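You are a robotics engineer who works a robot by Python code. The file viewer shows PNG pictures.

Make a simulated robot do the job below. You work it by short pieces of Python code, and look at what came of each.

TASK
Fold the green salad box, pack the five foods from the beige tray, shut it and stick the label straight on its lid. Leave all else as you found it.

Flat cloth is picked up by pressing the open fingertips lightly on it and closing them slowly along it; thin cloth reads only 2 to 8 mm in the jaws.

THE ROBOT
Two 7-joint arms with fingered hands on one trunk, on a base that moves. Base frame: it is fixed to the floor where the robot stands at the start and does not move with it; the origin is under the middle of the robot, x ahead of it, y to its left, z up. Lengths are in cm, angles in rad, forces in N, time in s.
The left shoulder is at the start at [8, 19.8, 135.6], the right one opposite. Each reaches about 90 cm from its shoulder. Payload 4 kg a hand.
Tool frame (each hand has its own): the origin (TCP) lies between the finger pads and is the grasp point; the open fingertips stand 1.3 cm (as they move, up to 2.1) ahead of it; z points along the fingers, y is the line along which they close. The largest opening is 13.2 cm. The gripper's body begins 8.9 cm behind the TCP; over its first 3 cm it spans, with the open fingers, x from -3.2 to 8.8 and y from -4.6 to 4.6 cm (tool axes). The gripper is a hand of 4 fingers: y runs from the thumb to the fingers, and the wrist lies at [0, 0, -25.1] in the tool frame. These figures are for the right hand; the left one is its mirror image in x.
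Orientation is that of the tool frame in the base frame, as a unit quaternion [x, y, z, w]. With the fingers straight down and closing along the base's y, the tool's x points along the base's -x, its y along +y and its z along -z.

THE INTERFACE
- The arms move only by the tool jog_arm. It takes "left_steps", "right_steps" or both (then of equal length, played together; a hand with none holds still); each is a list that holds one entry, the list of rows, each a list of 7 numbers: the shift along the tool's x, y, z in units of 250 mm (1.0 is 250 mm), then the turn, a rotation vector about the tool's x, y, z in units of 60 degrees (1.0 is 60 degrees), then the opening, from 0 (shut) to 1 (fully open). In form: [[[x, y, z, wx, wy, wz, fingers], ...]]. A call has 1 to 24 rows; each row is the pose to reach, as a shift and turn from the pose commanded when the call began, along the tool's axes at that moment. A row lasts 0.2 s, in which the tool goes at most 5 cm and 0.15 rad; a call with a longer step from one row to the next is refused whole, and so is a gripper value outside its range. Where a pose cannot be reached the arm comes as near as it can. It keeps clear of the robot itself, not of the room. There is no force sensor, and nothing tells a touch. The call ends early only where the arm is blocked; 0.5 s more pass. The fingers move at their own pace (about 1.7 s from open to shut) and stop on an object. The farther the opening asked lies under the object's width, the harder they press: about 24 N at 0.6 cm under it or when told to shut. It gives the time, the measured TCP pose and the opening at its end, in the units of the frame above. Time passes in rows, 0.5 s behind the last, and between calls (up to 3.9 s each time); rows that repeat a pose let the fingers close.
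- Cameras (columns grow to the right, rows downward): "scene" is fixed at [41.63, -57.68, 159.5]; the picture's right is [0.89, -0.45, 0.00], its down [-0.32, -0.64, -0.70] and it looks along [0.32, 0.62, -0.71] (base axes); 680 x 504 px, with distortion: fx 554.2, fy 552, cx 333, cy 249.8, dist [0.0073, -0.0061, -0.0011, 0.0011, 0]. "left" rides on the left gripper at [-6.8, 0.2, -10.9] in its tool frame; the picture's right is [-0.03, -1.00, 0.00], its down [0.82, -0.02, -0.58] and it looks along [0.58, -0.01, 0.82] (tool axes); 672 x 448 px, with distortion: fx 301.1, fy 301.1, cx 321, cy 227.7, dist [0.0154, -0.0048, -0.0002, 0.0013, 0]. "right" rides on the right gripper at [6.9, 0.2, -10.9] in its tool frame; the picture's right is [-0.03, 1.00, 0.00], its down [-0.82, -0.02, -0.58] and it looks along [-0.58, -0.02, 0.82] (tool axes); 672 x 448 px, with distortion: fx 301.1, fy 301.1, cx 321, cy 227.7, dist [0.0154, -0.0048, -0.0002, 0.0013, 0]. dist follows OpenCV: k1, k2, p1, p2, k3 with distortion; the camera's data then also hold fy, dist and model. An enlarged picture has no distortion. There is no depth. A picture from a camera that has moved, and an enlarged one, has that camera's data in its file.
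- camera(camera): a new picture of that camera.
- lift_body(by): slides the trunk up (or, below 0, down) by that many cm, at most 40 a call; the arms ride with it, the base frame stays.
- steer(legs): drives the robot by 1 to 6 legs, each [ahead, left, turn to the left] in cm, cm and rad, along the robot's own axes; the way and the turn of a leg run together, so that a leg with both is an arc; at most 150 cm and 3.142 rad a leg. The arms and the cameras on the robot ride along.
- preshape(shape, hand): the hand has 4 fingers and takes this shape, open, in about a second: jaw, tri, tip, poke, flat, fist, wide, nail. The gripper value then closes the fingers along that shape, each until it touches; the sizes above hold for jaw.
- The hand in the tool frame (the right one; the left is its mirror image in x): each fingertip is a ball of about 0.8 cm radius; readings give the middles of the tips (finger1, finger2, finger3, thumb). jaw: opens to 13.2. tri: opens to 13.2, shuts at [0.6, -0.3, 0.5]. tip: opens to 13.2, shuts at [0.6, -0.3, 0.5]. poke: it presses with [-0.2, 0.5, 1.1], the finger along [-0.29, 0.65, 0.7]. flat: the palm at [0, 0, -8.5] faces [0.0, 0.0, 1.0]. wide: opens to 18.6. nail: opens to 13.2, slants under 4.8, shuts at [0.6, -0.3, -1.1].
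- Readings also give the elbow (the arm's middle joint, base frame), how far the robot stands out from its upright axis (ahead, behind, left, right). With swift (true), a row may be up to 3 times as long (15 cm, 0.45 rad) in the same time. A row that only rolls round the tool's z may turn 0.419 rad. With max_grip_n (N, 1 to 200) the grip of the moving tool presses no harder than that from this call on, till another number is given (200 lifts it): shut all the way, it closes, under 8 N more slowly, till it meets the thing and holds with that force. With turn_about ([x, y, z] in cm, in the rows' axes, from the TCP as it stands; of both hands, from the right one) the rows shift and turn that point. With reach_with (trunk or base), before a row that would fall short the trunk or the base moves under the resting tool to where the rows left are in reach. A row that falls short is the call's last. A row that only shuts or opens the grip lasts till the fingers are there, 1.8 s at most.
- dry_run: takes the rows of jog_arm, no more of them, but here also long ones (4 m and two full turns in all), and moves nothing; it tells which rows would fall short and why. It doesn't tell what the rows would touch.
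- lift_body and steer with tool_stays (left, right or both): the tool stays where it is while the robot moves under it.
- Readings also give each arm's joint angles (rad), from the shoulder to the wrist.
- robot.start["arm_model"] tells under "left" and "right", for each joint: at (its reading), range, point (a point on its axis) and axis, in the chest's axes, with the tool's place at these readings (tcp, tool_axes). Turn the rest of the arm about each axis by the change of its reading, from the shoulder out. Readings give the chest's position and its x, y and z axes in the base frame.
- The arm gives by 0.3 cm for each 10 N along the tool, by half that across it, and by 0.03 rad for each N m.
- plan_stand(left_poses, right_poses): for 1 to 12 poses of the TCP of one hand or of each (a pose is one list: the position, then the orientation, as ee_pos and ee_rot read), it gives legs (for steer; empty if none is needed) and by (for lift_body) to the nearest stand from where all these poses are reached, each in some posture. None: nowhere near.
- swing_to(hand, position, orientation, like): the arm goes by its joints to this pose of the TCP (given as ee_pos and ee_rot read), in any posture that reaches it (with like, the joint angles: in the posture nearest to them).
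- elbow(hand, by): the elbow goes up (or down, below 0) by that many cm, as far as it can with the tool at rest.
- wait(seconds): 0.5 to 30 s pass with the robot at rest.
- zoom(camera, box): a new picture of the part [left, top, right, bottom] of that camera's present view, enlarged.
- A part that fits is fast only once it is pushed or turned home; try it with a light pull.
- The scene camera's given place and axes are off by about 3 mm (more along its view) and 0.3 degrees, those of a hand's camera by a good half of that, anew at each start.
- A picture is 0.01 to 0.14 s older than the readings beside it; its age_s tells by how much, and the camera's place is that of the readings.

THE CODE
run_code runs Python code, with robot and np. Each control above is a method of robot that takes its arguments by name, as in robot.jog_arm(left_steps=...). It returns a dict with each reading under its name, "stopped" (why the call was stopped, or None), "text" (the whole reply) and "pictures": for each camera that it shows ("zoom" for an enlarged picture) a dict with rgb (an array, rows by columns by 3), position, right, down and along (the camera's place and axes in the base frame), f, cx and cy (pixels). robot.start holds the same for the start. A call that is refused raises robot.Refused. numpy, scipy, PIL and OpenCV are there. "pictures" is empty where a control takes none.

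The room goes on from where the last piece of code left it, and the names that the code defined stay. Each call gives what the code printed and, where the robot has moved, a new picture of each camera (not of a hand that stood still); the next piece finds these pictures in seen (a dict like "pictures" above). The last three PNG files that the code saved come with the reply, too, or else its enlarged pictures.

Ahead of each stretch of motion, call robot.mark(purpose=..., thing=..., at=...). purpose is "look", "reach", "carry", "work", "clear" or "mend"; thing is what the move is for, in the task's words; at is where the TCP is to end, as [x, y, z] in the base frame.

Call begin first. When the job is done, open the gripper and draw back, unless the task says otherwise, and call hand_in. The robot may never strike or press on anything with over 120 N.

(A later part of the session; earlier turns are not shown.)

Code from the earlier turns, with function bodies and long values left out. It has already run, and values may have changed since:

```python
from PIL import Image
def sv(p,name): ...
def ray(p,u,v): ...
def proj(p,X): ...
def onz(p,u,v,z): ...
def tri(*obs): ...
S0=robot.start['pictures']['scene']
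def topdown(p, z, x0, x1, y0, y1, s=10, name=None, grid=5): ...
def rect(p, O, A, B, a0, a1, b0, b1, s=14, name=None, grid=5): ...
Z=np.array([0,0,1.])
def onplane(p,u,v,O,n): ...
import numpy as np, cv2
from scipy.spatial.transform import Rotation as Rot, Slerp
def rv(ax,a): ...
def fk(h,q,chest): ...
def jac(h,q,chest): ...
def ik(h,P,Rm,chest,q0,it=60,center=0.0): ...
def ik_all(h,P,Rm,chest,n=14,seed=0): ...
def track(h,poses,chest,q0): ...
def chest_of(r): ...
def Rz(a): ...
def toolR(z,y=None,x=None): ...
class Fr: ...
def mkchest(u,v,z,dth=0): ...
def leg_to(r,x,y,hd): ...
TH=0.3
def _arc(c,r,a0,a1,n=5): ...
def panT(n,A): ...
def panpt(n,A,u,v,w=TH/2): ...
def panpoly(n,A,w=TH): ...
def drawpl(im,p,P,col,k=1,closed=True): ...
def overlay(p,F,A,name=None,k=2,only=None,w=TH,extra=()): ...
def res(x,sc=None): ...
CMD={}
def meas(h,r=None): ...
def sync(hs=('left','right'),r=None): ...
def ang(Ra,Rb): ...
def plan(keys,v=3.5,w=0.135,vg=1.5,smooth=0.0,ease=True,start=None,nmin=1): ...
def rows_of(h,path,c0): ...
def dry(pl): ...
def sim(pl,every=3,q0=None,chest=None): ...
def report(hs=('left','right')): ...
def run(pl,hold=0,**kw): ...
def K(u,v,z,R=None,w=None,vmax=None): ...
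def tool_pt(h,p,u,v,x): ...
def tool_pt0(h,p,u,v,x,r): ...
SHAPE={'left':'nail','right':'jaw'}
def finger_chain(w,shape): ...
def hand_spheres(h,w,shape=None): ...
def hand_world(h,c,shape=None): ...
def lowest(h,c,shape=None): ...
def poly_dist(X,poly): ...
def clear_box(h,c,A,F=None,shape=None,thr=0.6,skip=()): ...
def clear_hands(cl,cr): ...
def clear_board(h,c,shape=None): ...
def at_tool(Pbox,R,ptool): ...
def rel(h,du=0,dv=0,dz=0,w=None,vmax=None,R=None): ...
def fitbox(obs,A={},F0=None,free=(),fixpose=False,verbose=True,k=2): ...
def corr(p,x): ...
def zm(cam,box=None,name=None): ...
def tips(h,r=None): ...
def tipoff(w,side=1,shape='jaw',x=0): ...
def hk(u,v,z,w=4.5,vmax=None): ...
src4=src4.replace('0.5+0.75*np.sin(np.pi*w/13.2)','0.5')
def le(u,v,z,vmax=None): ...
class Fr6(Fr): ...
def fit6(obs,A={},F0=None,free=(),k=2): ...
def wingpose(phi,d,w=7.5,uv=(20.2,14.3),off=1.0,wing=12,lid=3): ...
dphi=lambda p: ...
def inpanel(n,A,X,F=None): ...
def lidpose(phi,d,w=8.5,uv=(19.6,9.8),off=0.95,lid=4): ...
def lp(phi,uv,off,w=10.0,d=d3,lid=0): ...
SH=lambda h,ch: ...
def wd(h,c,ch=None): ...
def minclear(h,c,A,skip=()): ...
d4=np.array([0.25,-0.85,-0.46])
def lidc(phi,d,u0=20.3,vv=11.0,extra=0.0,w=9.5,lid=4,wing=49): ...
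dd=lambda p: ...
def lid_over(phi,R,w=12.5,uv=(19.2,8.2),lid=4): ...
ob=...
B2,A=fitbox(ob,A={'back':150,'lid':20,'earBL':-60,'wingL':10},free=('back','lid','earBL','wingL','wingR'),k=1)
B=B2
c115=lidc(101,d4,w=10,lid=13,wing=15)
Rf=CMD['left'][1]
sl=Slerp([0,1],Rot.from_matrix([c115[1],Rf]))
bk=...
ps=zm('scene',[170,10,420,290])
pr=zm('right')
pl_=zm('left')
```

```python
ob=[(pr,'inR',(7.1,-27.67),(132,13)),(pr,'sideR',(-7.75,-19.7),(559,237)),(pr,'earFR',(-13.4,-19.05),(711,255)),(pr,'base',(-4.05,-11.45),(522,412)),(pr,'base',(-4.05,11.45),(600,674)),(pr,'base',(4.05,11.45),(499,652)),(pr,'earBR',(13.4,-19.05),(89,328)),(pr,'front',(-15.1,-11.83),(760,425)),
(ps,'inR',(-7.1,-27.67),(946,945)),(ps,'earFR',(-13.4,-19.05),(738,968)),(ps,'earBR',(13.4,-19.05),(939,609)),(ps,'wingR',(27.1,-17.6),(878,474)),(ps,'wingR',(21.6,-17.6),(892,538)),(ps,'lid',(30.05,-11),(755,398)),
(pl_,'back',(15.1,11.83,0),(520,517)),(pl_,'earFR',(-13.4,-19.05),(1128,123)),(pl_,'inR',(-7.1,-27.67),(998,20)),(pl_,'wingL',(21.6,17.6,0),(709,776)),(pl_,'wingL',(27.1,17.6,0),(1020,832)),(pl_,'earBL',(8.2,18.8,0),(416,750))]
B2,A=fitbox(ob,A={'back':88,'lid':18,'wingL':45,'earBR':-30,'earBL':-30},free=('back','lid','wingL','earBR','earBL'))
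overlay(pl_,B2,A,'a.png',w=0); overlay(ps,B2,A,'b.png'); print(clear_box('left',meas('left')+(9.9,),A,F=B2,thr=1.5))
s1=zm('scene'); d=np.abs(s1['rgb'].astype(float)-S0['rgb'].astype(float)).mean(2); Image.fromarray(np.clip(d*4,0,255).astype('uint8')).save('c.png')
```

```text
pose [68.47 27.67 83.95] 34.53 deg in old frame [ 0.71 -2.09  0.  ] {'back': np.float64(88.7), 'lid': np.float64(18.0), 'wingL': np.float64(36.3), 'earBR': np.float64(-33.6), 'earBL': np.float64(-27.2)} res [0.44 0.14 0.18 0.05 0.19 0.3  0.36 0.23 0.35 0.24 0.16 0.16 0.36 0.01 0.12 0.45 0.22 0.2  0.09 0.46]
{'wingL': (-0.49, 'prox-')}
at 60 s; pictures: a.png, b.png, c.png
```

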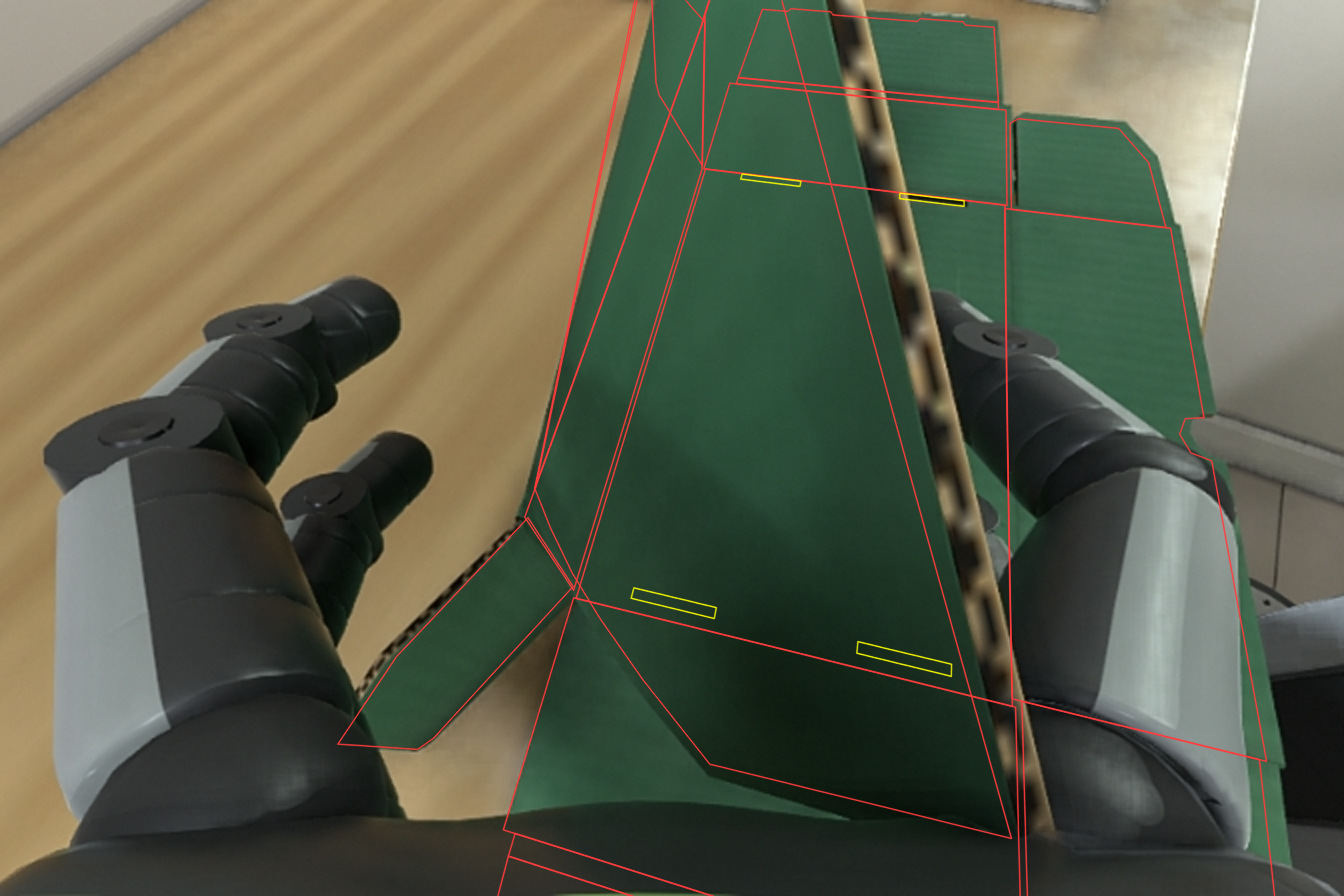

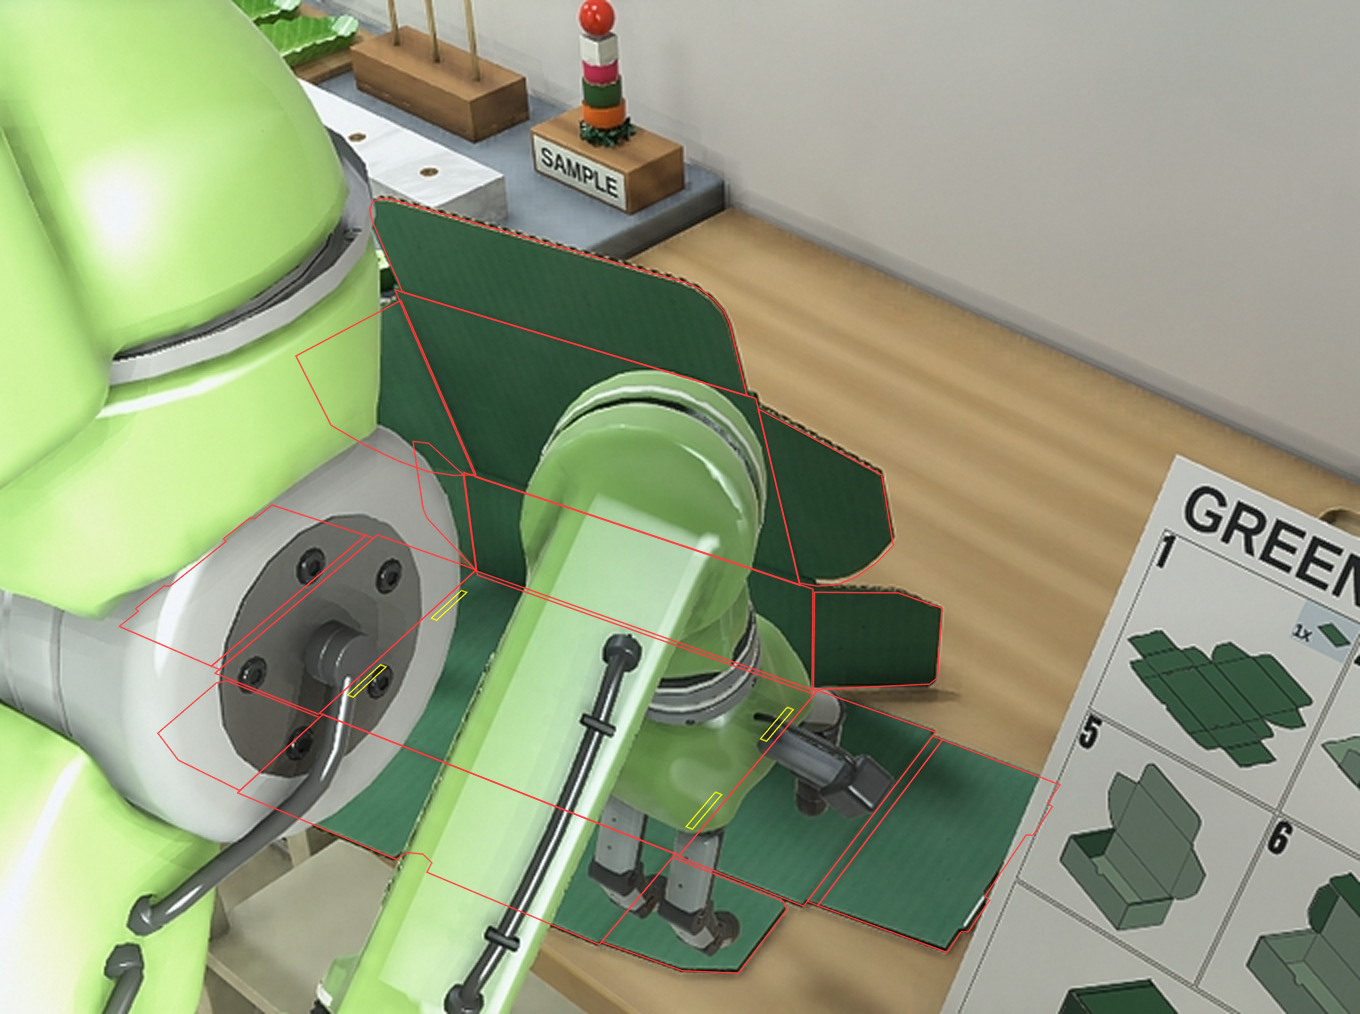

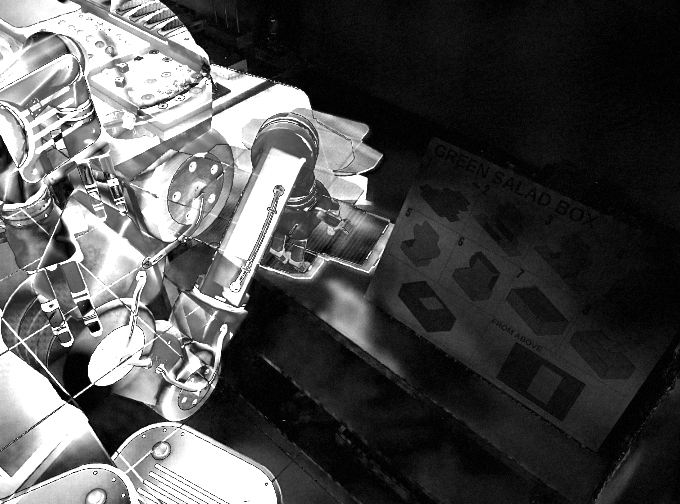

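```python
B=B2; A0=dict(A); A0['wingL']=45
sync()
def touch(h,A,pan,R,w,ptool,pt,side=-1,sel=None,extra=0.0,shape=None):
    """put tool point ptool at panel point pt(u,v) on the given side (-1 outer, +1 inner), then shift along the normal till the hand just touches"""
    n=panT(pan,A)[0]@Z*side
    P=at_tool(panpt(pan,A,pt[0],pt[1])+n*4,R,ptool); poly=panpoly(pan,A,TH/2)
    for _ in range(8):
        X,rr,L=hand_world(h,(P,R,w),shape); m=np.array([sel is None or sel(l) for l in L])
        d=(poly_dist(B.inv(X[m]),poly)-rr[m]-TH/2).min(); P=P-B.R@n*d*0.9
    return (P+B.R@n*extra,R,w)
plus=lambda l:l.endswith('+')
minus=lambda l:l.endswith('-')
Rh2=B.r([0.36,0.12,-0.92],x=[0,-1,0])
ch_=(B.p(-1,-6,1.5),Rh2,0); ch_=(ch_[0]+Z*(0.3-lowest('right',ch_)[0]),Rh2,0); print(B.inv(ch_[0]),lowest('right',ch_),clear_box('right',ch_,A0,thr=2),clear_board('right',ch_))
def earBL(e,back=89,extra=0,w=5.5):
    s=np.clip((e-20)/140,0,1); d=np.array([0.2,-0.8,-0.56])*(1-s)+np.array([0.68,-0.5,-0.54])*s
    AA=dict(A0,earBL=e,back=back); R=B.r(d,y=np.cross(Z,d))
    return touch('left',AA,'earBL',R,w,tipoff(w),(11.3,16.7),sel=plus,extra=extra),AA
for e,b in ((-27,89),(0,92),(30,92),(60,91),(90,89),(120,84),(145,80),(165,76)):
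    c,AA=earBL(e,b); print(e,B.inv(c[0]),clear_box('left',c,AA,thr=0.8),round(lowest('left',c)[0],1),clear_hands(c,ch_),round(wd('left',c),1),inpanel('earBL',AA,c[0]+np.array([tipoff(5.5,x=s) for s in (-1.8,1.8)])@c[1].T).ravel())
print(B.inv(CMD['left'][0]),B.R.T@CMD['left'][1])
```

```text
[-1.   -6.    2.06] (np.float64(0.29999999999999716), 'tip+') {'base': (-0.0, 'tip+')} (14.7, 'cam')
-27 [ 8.34 14.71  4.01] {'earBL': (0.0, 'mid+')} 1.4 (15.7, 'tip-', 'mid-') 55.2 [12.79 15.93 -2.69  9.81 17.47 -1.41]
0 [ 5.22 16.24  4.12] {'earBL': (0.0, 'tip+')} 1.6 (16.7, 'tip-', 'mid-') 53.0 [12.78 15.72 -1.39  9.82 17.68 -0.8 ]
30 [ 2.56 15.99  4.03] {'earBL': (0.0, 'tip+')} 1.5 (16.3, 'tip-', 'mid-') 50.0 [12.77 15.68 -0.8   9.83 17.72 -1.18]
60 [ 0.75 14.44  4.03] {'earBL': (0.0, 'tip+')} 1.5 (14.5, 'tip-', 'mid-') 45.4 [12.77 15.83 -0.8   9.83 17.57 -1.95]
90 [-0.32 11.98  4.17] {'earBL': (0.0, 'tip+'), 'wingL': (0.55, 'cam')} 1.6 (11.8, 'tip-', 'mid+') 41.3 [12.78 16.15 -0.8   9.82 17.25 -2.51]
120 [0.03 8.9  4.6 ] {'earBL': (0.0, 'tip+')} 2.0 (8.4, 'tip-', 'mid-') 38.7 [12.85 16.61 -0.8   9.75 16.79 -2.62]
145 [1.54 6.38 4.75] {'earBL': (0.0, 'tip+')} 2.2 (5.5, 'tip-', 'mid-') 38.3 [12.91 16.95 -0.8   9.69 16.45 -2.32]
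165 [3.48 4.9  4.61] {'earBL': (0.0, 'tip+')} 2.0 (4.1, 'dist-', 'mid-') 39.3 [12.96 17.15 -0.8   9.64 16.25 -1.85]
[ 5.01 10.22 11.19] [[-0.05  0.97  0.24]
 [ 0.47  0.23 -0.85]
 [-0.88  0.07 -0.46]]
at 60 s; pictures: none, as the robot has not moved
```

```python
def earBL(e,back=89,extra=0,w=5.5,pt=(10.9,17.2)):
    s=np.clip((e-20)/140,0,1); d=np.array([0.2,-0.8,-0.56])*(1-s)+np.array([0.68,-0.5,-0.54])*s
    AA=dict(A0,earBL=e,back=back); R=B.r(d,y=np.cross(Z,d)); 
    roll=np.radians(np.interp(e,[0,60,120,165],[0,15,25,15]))
    R=R@rv([0,0,1],ROLLS*roll)
    return touch('left',AA,'earBL',R,w,tipoff(w),pt,sel=plus,extra=extra),AA
for ROLLS in (1,-1):
    c,AA=earBL(100); print(ROLLS,inpanel('earBL',AA,c[0]+np.array([tipoff(5.5,x=s) for s in (-1.8,1.8)])@c[1].T).ravel())
    t=inpanel('earBL',AA,c[0]+np.array([tipoff(5.5,x=s) for s in (-1.8,1.8)])@c[1].T)
    if t[0,2]-t[1,2]<1.5: RS=ROLLS
ROLLS=RS
c0,_=earBL(-27,extra=1.0)
kl=[K(3.4,12,12.3),K(2.4,19.5,15,None,9),K(6.5,22.5,9,c0[1],5.5),(c0[0]+B.R@np.array([-0.5,4,0.8]),c0[1],5.5),c0+(2.0,)]
kr=[None,K(-8,-12,9,Rh2,2),(ch_[0]+Z*2.5+B.R@np.array([-1,0,0]),Rh2,0),(ch_[0]+Z*0.5,Rh2,0),(ch_[0]-Z*0.6,Rh2,0)]
pl=plan({'left':kl,'right':kr},v=3.2,smooth=0.3); sim(pl,0)
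for cl,cr in zip(pl['left'],pl['right']): print(clear_box('left',cl,A0),clear_box('right',cr,A0),'|',end=' ')
robot.mark(purpose='reach',thing='fold the box: left back ear',at=c0[0].tolist())
r=run(pl)
ps=zm('scene',[170,10,420,290]); overlay(ps,B,A0,'a.png'); pl_=zm('left'); overlay(pl_,B,A0,'b.png'); pr=zm('right'); overlay(pr,B,A0,'c.png')
```

```text
1 [12.27 17.38 -0.8   9.53 17.02 -3.1 ]
-1 [12.29 16.2  -0.8   9.51 18.2  -1.89]
left 13 rows; max err 0.00 cm 0.000 rad
right 13 rows; max err 0.00 cm 0.000 rad
{'wingL': (0.36, 'prox-')} {} | {} {} | {} {} | {} {} | {} {} | {} {} | {} {} | {} {} | {} {} | {'earBL': (0.33, 'tip+')} {} | {'earBL': (0.4, 'tip+')} {'base': (0.14, 'tip+')} | {'earBL': (0.57, 'dist+')} {'base': (-0.35, 'tip+')} | {} {'base': (-0.6, 'tip+')} | ["left joints allow a turn about the tool's z of: [3.84, -2.618]", "right joints allow a turn about the tool's z of: [3.491, -2.618]"]
left box [ 9.38 14.84  3.82] meas-cmd [0.18 0.02 0.23] rot [ 0.16 -0.49 -0.04] w 5.53 q [ 0.28  0.16  0.99  0.35  1.6  -1.93  0.52]
right box [-1.04 -5.87  1.87] meas-cmd [-0.04  0.13  0.41] rot [-0.16 -0.05  0.01] w 0.02 q [-0.3  -0.22  0.56  1.76  2.41  2.11 -0.41]
t 63.9 chest [27.09, -1.14, 127.77] stopped None
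at 64 s; pictures: scene, right, left, a.png, b.png, c.png
```

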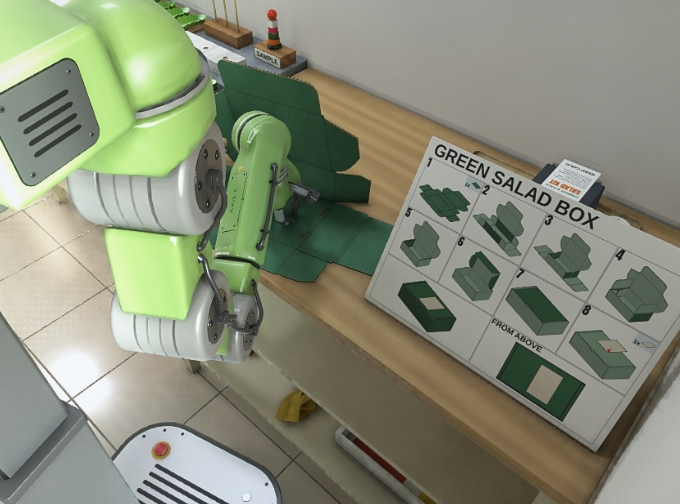

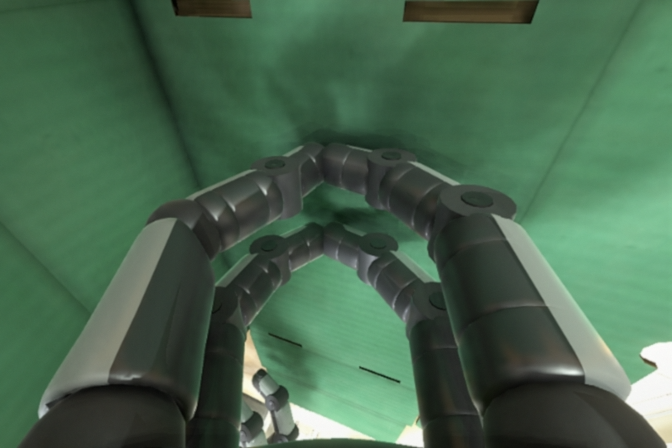

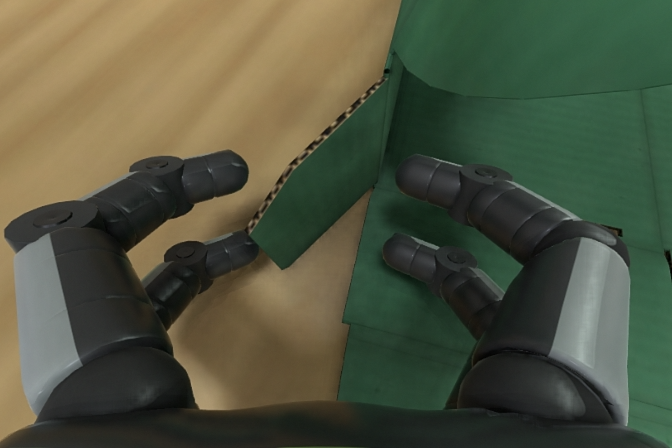

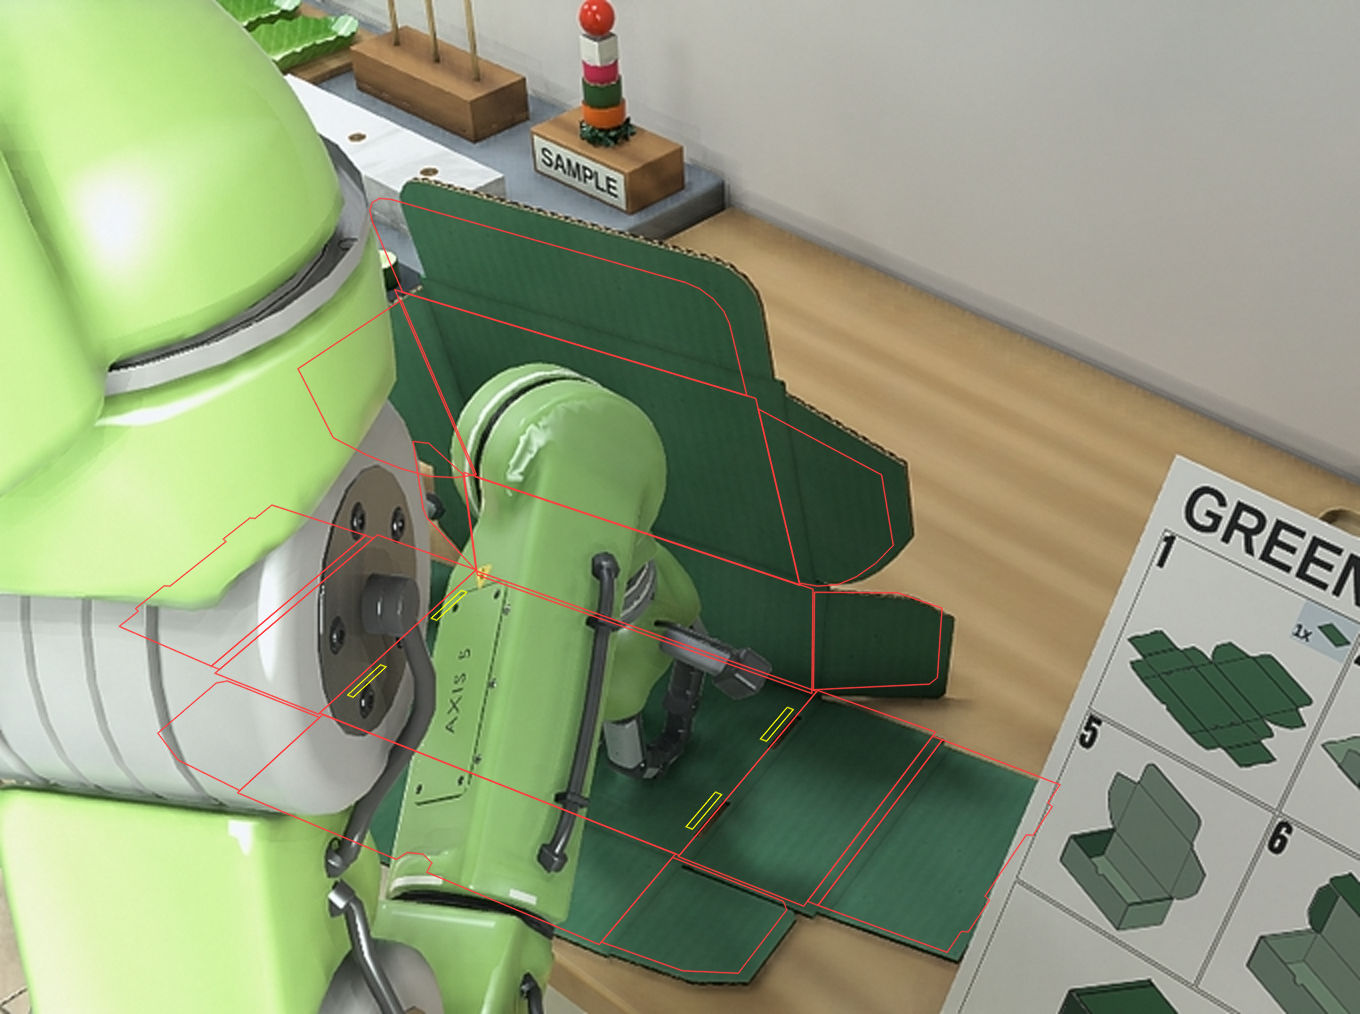

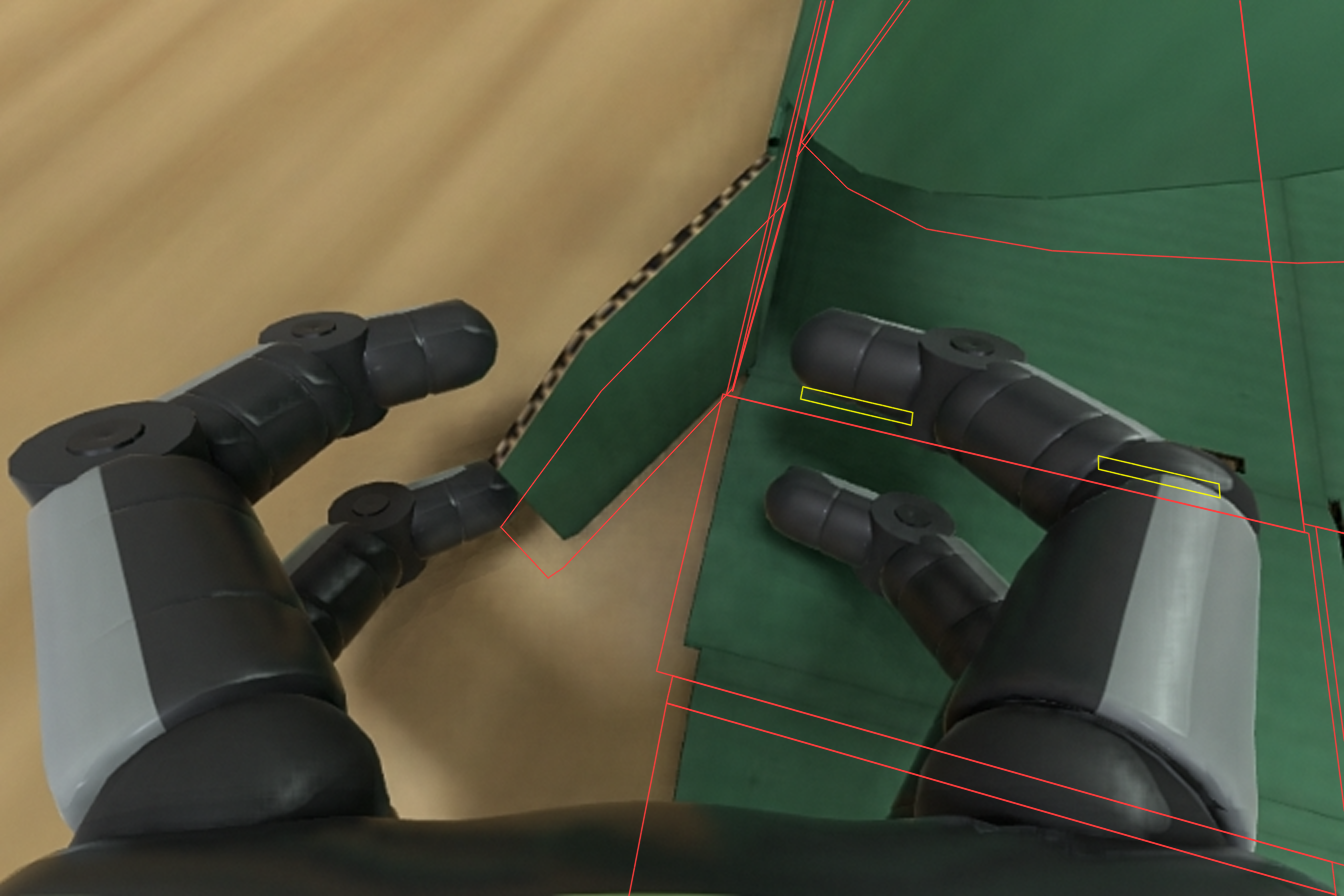

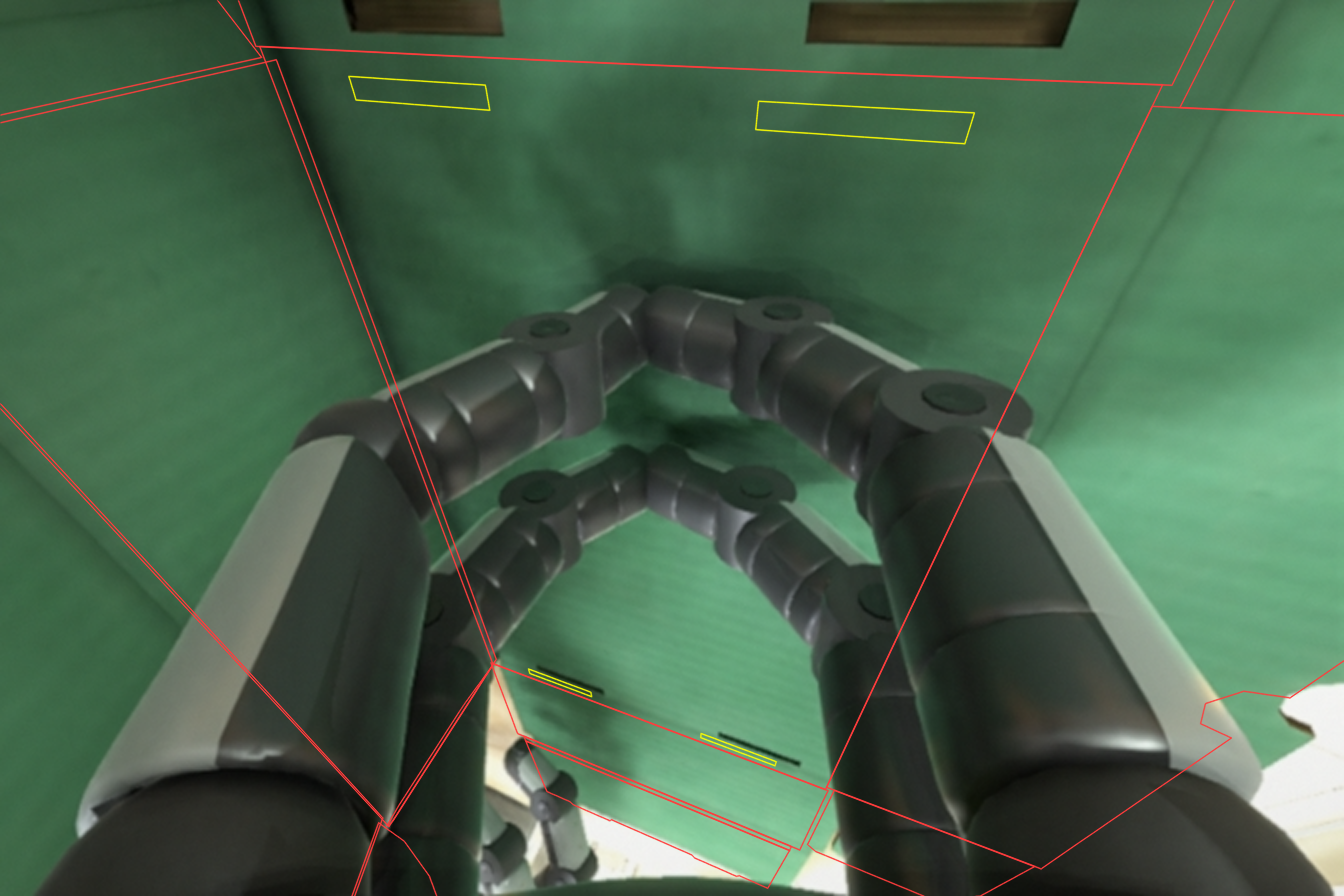

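```python
ob=[(pr,'base',(-2.5,-11.25),(806,43)),(pr,'base',(-5.6,-11.25),(1063,47)),(pr,'base',(2.5,-11.25),(503,36)),(pr,'base',(-4.05,11.45),(760,749)),(pr,'base',(4.05,11.45),(571,679)),
(ps,'inR',(-7.1,-27.67),(958,958)),(ps,'earFR',(-13.4,-19.05),(748,981)),(ps,'earBR',(13.4,-19.05),(951,618)),(ps,'wingR',(27.1,-17.6),(904,466)),(ps,'wingR',(21.6,-17.6),(912,536)),(ps,'lid',(30.05,-11),(782,386)),
(pl_,'sideL',(7.75,19.7),(685,645)),(pl_,'earBL',(13.4,19.05,0.3),(503,468)),(pl_,'earBL',(14.6,16.5,0.3),(592,338)),(pl_,'earBL',(8.2,18.9,0.3),(568,538)),(pl_,'back',(15.1,11.83,0.15),(775,143)),(pl_,'base',(-5.6,11.45),(1245,465))]
B2,A=fitbox(ob,A=A0,free=('back','lid','earBR','earBL'))
B=B2; A0=dict(A); A0['wingL']=42
seq=((-15,86),(10,90),(35,91),(60,90),(90,87),(120,82),(145,78),(165,74))
sweep=[]
for e,b in seq:
    c,AA=earBL(e,b); sweep.append(c); print(e,B.inv(c[0]),clear_box('left',c,AA,thr=0.8),round(lowest('left',c)[0],1),clear_hands(c,meas('right')+(0,)))
pl=plan({'left':sweep},v=1.8); sim(pl,5)
```

```text
pose [68.45 26.5  83.95] 34.87 deg in old frame [-0.67 -0.96  0.  ] {'back': np.float64(81.5), 'lid': np.float64(21.4), 'earBR': np.float64(-35.6), 'earBL': np.float64(-32.8)} res [0.29 0.53 0.32 0.19 0.09 0.39 0.34 0.26 0.2  0.34 0.13 0.31 0.08 0.03 0.23 0.17 0.07]
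-15 [ 7.16 16.17  3.48] {'earBL': (0.0, 'dist+'), 'sideL': (0.61, 'tip-')} 0.9 (15.7, 'tip-', 'mid-')
10 [ 4.28 16.77  3.81] {'earBL': (0.0, 'tip+')} 1.1 (16.0, 'tip-', 'mid-')
35 [ 1.93 15.79  4.09] {'earBL': (0.0, 'tip+'), 'sideL': (0.8, 'tip+')} 1.1 (14.9, 'tip-', 'mid-')
60 [ 0.52 13.93  4.44] {'earBL': (0.0, 'tip+')} 1.2 (12.8, 'tip-', 'mid-')
90 [-0.14 11.13  4.96] {'earBL': (0.0, 'tip+'), 'wingL': (-0.22, 'cam')} 1.5 (9.9, 'tip-', 'mid-')
120 [0.65 8.01 5.65] {'earBL': (0.0, 'tip+'), 'wingL': (0.33, 'cam')} 2.0 (6.6, 'tip-', 'prox-')
145 [1.99 5.69 5.52] {'earBL': (0.0, 'tip+')} 2.0 (4.0, 'tip-', 'prox-')
165 [3.79 4.24 5.12] {'earBL': (0.0, 'tip+')} 1.8 (2.6, 'dist-', 'prox-')
left 14 rows; max err 0.00 cm 0.000 rad
   0 [ 0.29  0.12  1.    0.38  1.61 -1.95  0.54] 0.00 elbow [-25.  27.  23.]
   5 [ 0.33 -0.45  1.36  0.68  1.59 -1.92  0.85] 0.00 elbow [-35.  24.  21.]
   10 [ 0.02 -0.88  1.36  1.2   1.13 -1.25  1.32] 0.00 elbow [-44.  21.  20.]
   13 [-0.16 -0.79  1.24  1.24  0.83 -0.98  1.4 ] 0.00 elbow [-44.  21.  18.]
at 64 s; pictures: none, as the robot has not moved
```

```python
def earBL(e,back=89,extra=0,w=5.5,pt=(10.9,17.0)):
    s=np.clip((e-5)/115,0,1); d=np.array([0.2,-0.8,-0.56])*(1-s)+np.array([0.68,-0.5,-0.54])*s
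    AA=dict(A0,earBL=e,back=back); R=B.r(d,y=np.cross(Z,d))@rv([0,0,1],-np.radians(np.interp(e,[0,60,120,165],[0,15,22,15])))
    return touch('left',AA,'earBL',R,w,tipoff(w),pt,sel=plus,extra=extra),AA
sweep=[]
for e,b in seq:
    c,AA=earBL(e,b); sweep.append(c); print(e,clear_box('left',c,AA,thr=0.5),end=' ')
robot.mark(purpose='work',thing='fold the box: fold the left back ear in',at=sweep[-1][0].tolist())
r=run(plan({'left':sweep},v=1.8))
ps=zm('scene',[170,10,420,290]); overlay(ps,B,AA,'a.png'); pl_=zm('left'); overlay(pl_,B,AA,'b.png')
```

```text
-15 {'earBL': (0.0, 'dist+')} 10 {'earBL': (0.0, 'tip+')} 35 {'earBL': (0.0, 'tip+')} 60 {'earBL': (0.0, 'tip+'), 'wingL': (0.18, 'cam')} 90 {'earBL': (0.0, 'tip+'), 'wingL': (-0.26, 'cam')} 120 {'earBL': (0.0, 'tip+')} 145 {'earBL': (0.0, 'tip+')} 165 {'earBL': (0.0, 'tip+')} STOPPED clock: 66.8
left_ee_pos: [61.95, 37.94, 88.52]
left_ee_rot: [0.045, 0.886, -0.139, 0.44]
left_gripper_width: 5.53
left_shape: nail
left_fingertips: [[-1.83, 3.6, -0.61], [1.83, 3.54, -0.62], [1.79, -3.64, -0.59], [-1.86, -3.48, -0.53]]
left_joint angles: [0.253, -0.646, 1.241, 1.129, 1.41, -1.674, 1.079]
left_elbow: [23.37, 20.91, 102.18]
right_ee_pos: [71.15, 22.4, 85.7]
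right_ee_rot: [0.873, -0.447, 0.036, -0.191]
right_gripper_width: 0.02
right_shape: jaw
right_fingertips: [[1.87, 0.46, 0.41], [-1.7, 0.28, 0.4], [-1.82, -0.64, 0.49], [1.77, -0.55, 0.45]]
right_joint angles: [-0.305, -0.279, 0.682, 1.686, 2.416, 2.094, -0.401]
right_elbow: [48.42, -8.4, 97.1]
left joints allow a turn about the tool's z of: [4.363, -0.698]
trunk travel left (down, up): [-68.3, 15.7]
robot x, y, heading: [27.27, -1.24, 0.634]
stands out: [56.8, 27.5, 32.8, 28.2]
chest position: [27.29, -1.01, 127.35]
chest axes: [[0.8052, 0.593, -0.0018], [-0.593, 0.8052, -0.0007], [0.0011, 0.0017, 1.0]]
stopped in row 10 (left hand): the arm was blocked; the commanded pose is now the measured one
["left joints allow a turn about the tool's z of: [4.363, -0.698]", 'stopped in row 10 (left hand): the arm was blocked; the commanded pose is now the measured one']
left box [ 1.2  13.1   4.57] meas-cmd [-2.63  8.67 -0.53] rot [  1.97   1.48 -19.19] w 5.53 q [ 0.25 -0.65  1.24  1.13  1.41 -1.67  1.08]
right box [-0.13 -4.91  1.75] meas-cmd [0.22 0.13 0.29] rot [-0.25 -0.08 -0.12] w 0.02 q [-0.3  -0.28  0.68  1.69  2.42  2.09 -0.4 ]
t 66.8 chest [27.29, -1.01, 127.35] stopped stopped in row 10 (left hand): the arm was blocked; the commanded pose is now the measured one
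at 67 s; pictures: scene, left, a.png, b.png
```

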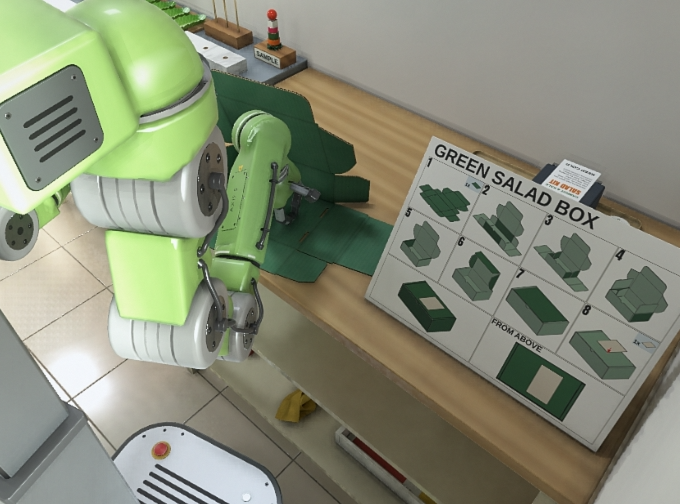

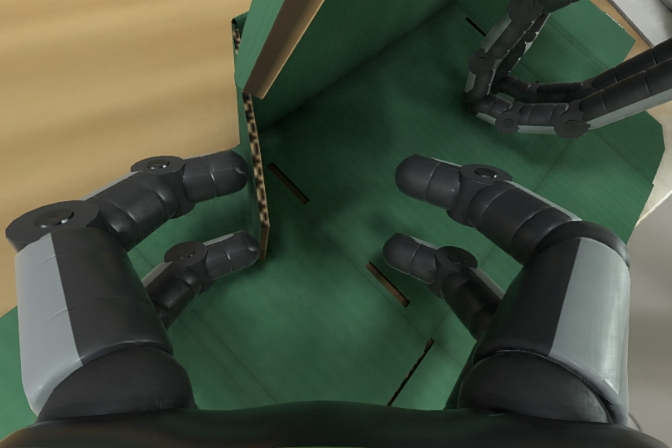

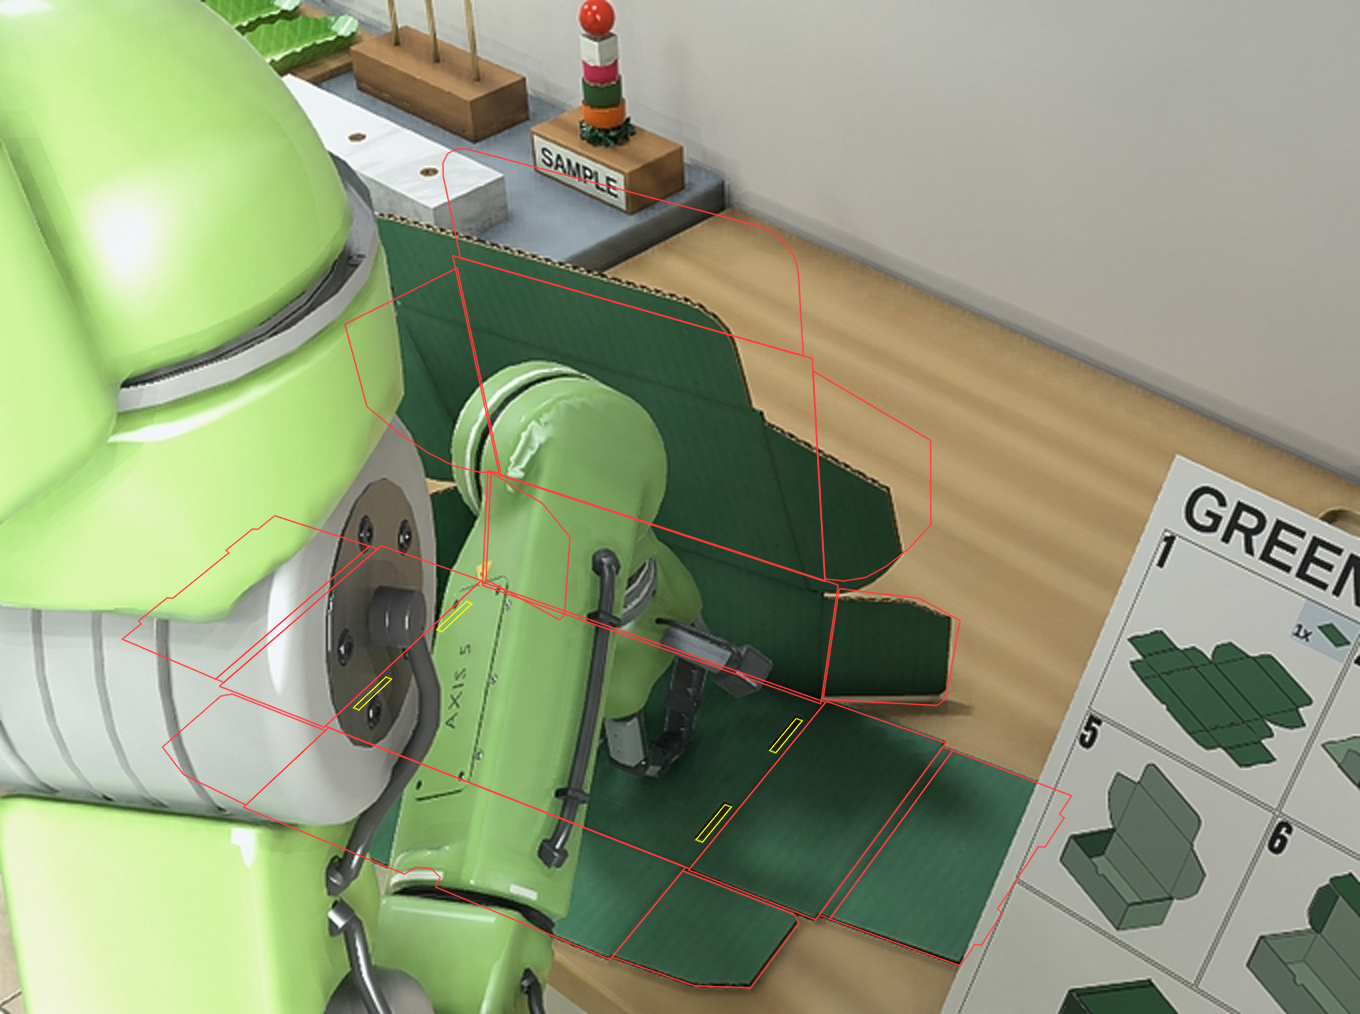

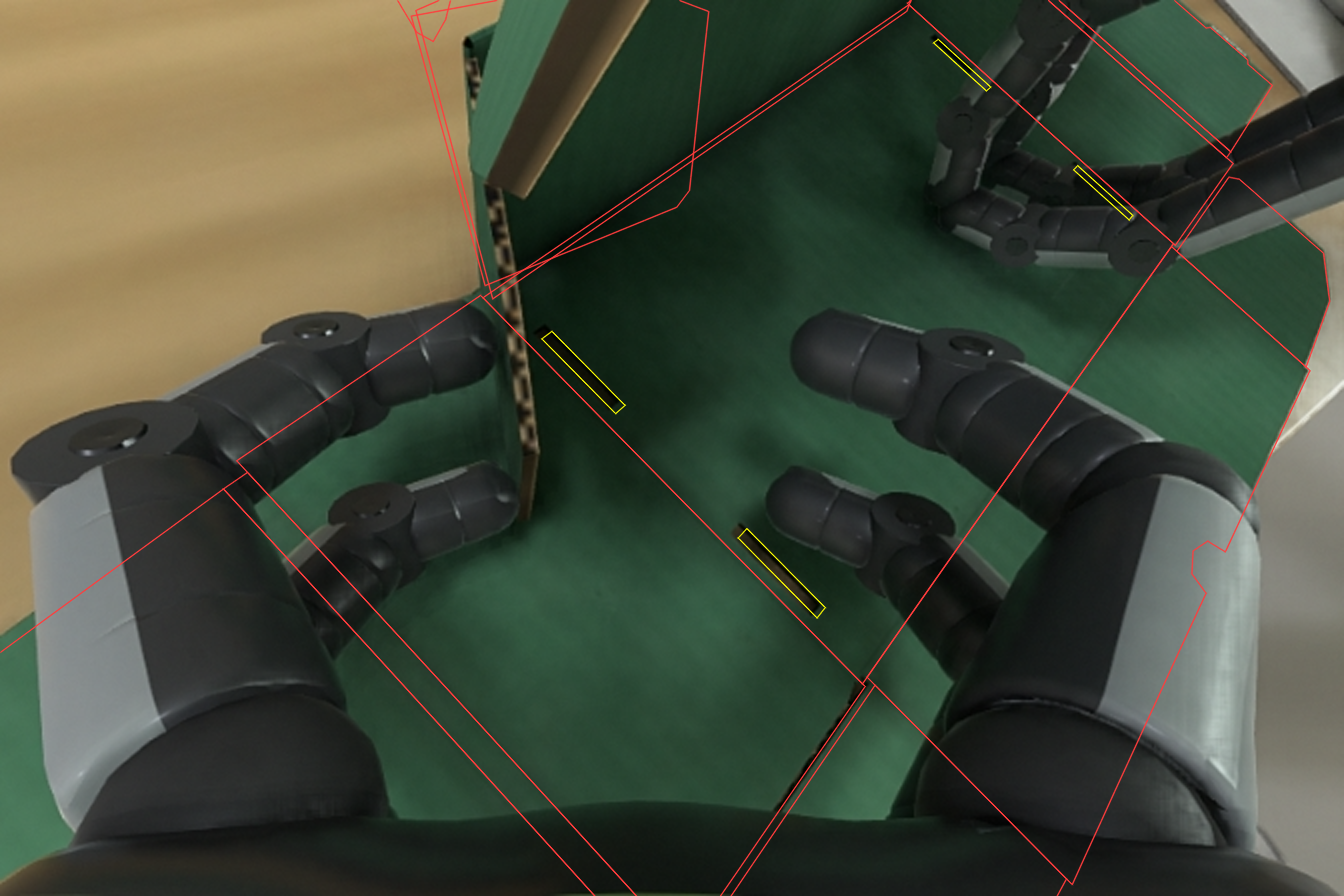

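```python
sync(('left',))
pl2=plan({'left':sweep[4:]},v=1.8); print(dry(pl2)); sim(pl2,2)
plo=plan({'left':sweep},v=1.8,start={'left':c0}); print([B.inv(c[0]) for c in plo['left']][5:11])
zm('left',[200,0,340,280],'a.png'); zm('scene',[0,0,340,400],'b.png'); zm('right',[200,250,450,448],'c.png')
```

```text
every row is in reach
left fingertips at the last pose, as now bent (base frame): [[69.1, 36.2, 90.1], [67.2, 35.2, 87.2], [68.0, 28.3, 88.7], [69.9, 29.3, 91.6]]
left 7 rows; max err 0.00 cm 0.000 rad
   0 [ 0.23 -0.7   1.23  1.19  1.36 -1.6   1.11] 0.00 elbow [-41.  21.  18.]
   2 [ 0.06 -0.84  1.2   1.37  1.11 -1.26  1.32] 0.00 elbow [-45.  21.  18.]
   4 [-0.1  -0.82  1.15  1.41  0.88 -1.07  1.47] 0.00 elbow [-46.  21.  17.]
   6 [-0.16 -0.72  1.11  1.37  0.83 -1.04  1.46] 0.00 elbow [-44.  21.  17.]
[array([ 1.95, 14.88,  4.17]), array([ 1.2 , 13.78,  4.36]), array([ 0.71, 12.44,  4.58]), array([ 0.44, 10.9 ,  4.83]), array([0.76, 9.31, 5.14]), array([1.24, 7.69, 5.47])]
at 67 s; pictures: scene, a.png, b.png, c.png
```

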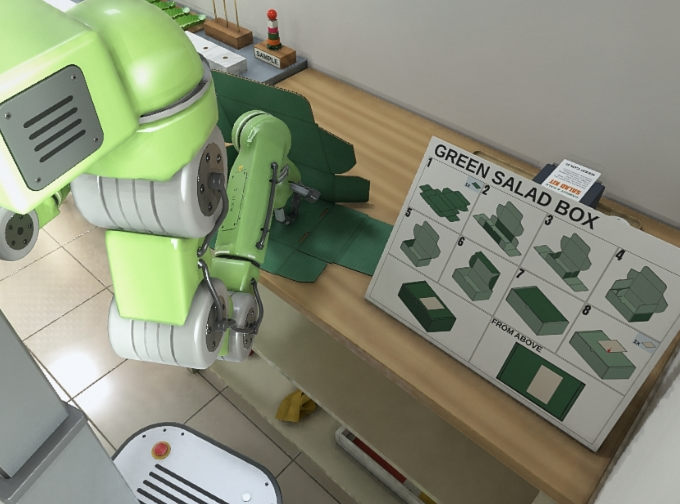

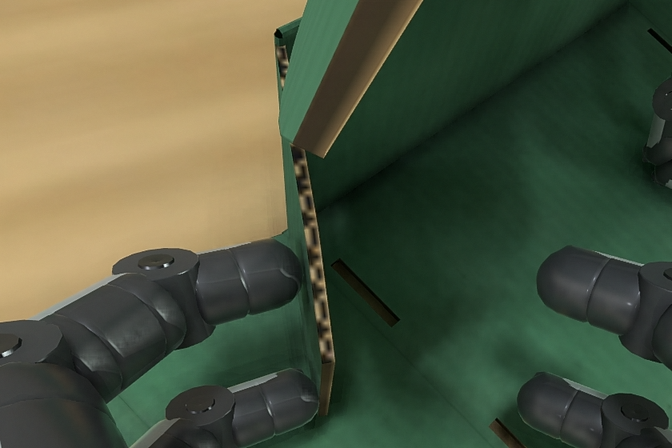

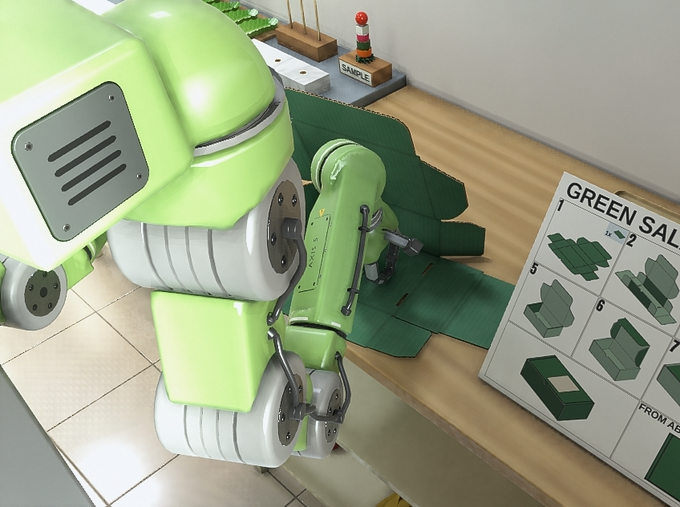

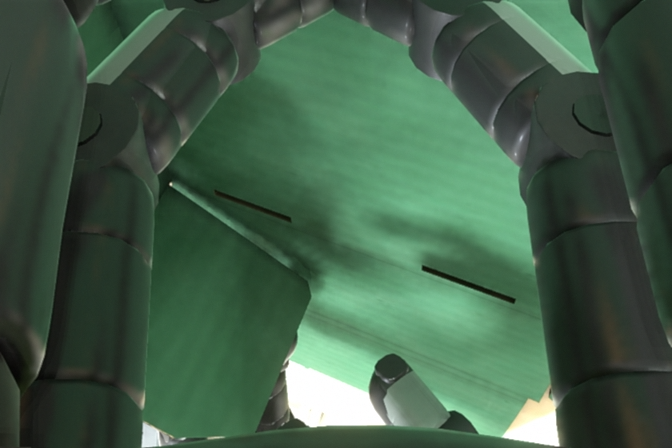

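```python
print(robot.dry_run(left_steps=[[[0,0,0,0,0,-k/6,0.42] for k in range(1,10)]])['text'])
pl_=zm('left'); pr=zm('right')
_,A=fitbox([(pl_,'earBL',(13.4,19.05,0.15),(531,450)),(pl_,'earBL',(8.3,19.0,0.15),(525,518)),(pl_,'back',(15.1,11.83,0.15),(468,42)),(pl_,'wingL',(21.6,17.6,0.15),(505,190)),(ps,'wingR',(27.1,-17.6),(888,492)),(ps,'wingR',(21.6,-17.6),(900,552)),(ps,'lid',(30.05,-11),(760,414))],A=dict(A0,earBL=70,back=88),free=('back','lid','earBL','wingL'),fixpose=True)
SHAPE['left']='nail'
src4=src4.replace("    else:\n        tip=np.array([0.8+w/2,0.5])","    elif shape=='nail' and w<7.0:\n        s=(w-4.8)/2.2; tip=np.array([0.8+w/2,-1.1+1.6*s]); sl=np.radians(67*(1-s)+20*s)\n    else:\n        tip=np.array([0.8+w/2,0.5])").replace("SHAPE={'left':'nail','right':'jaw'}","SHAPE=globals().get('SHAPE')"); exec(src4)
print(clear_box('left',CMD['left'],A,thr=1.5)); overlay(pl_,B,A,'a.png',w=0.15)
```

```text
every row is in reach
left fingertips at the last pose, as now bent (base frame): [[59.6, 39.6, 85.7], [59.0, 36.2, 86.5], [63.3, 36.5, 92.1], [64.0, 39.9, 91.3]]
pose [68.45 26.5  83.95] 34.87 deg in old frame [0. 0. 0.] {'back': np.float64(86.1), 'lid': np.float64(23.1), 'earBL': np.float64(56.3), 'wingL': np.float64(36.6)} res [0.05 0.11 0.17 0.07 0.16 0.34 0.17]
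{'earBL': (-0.05, 'tip+'), 'wingL': (0.11, 'cam')}
at 67 s; pictures: scene, a.png
```

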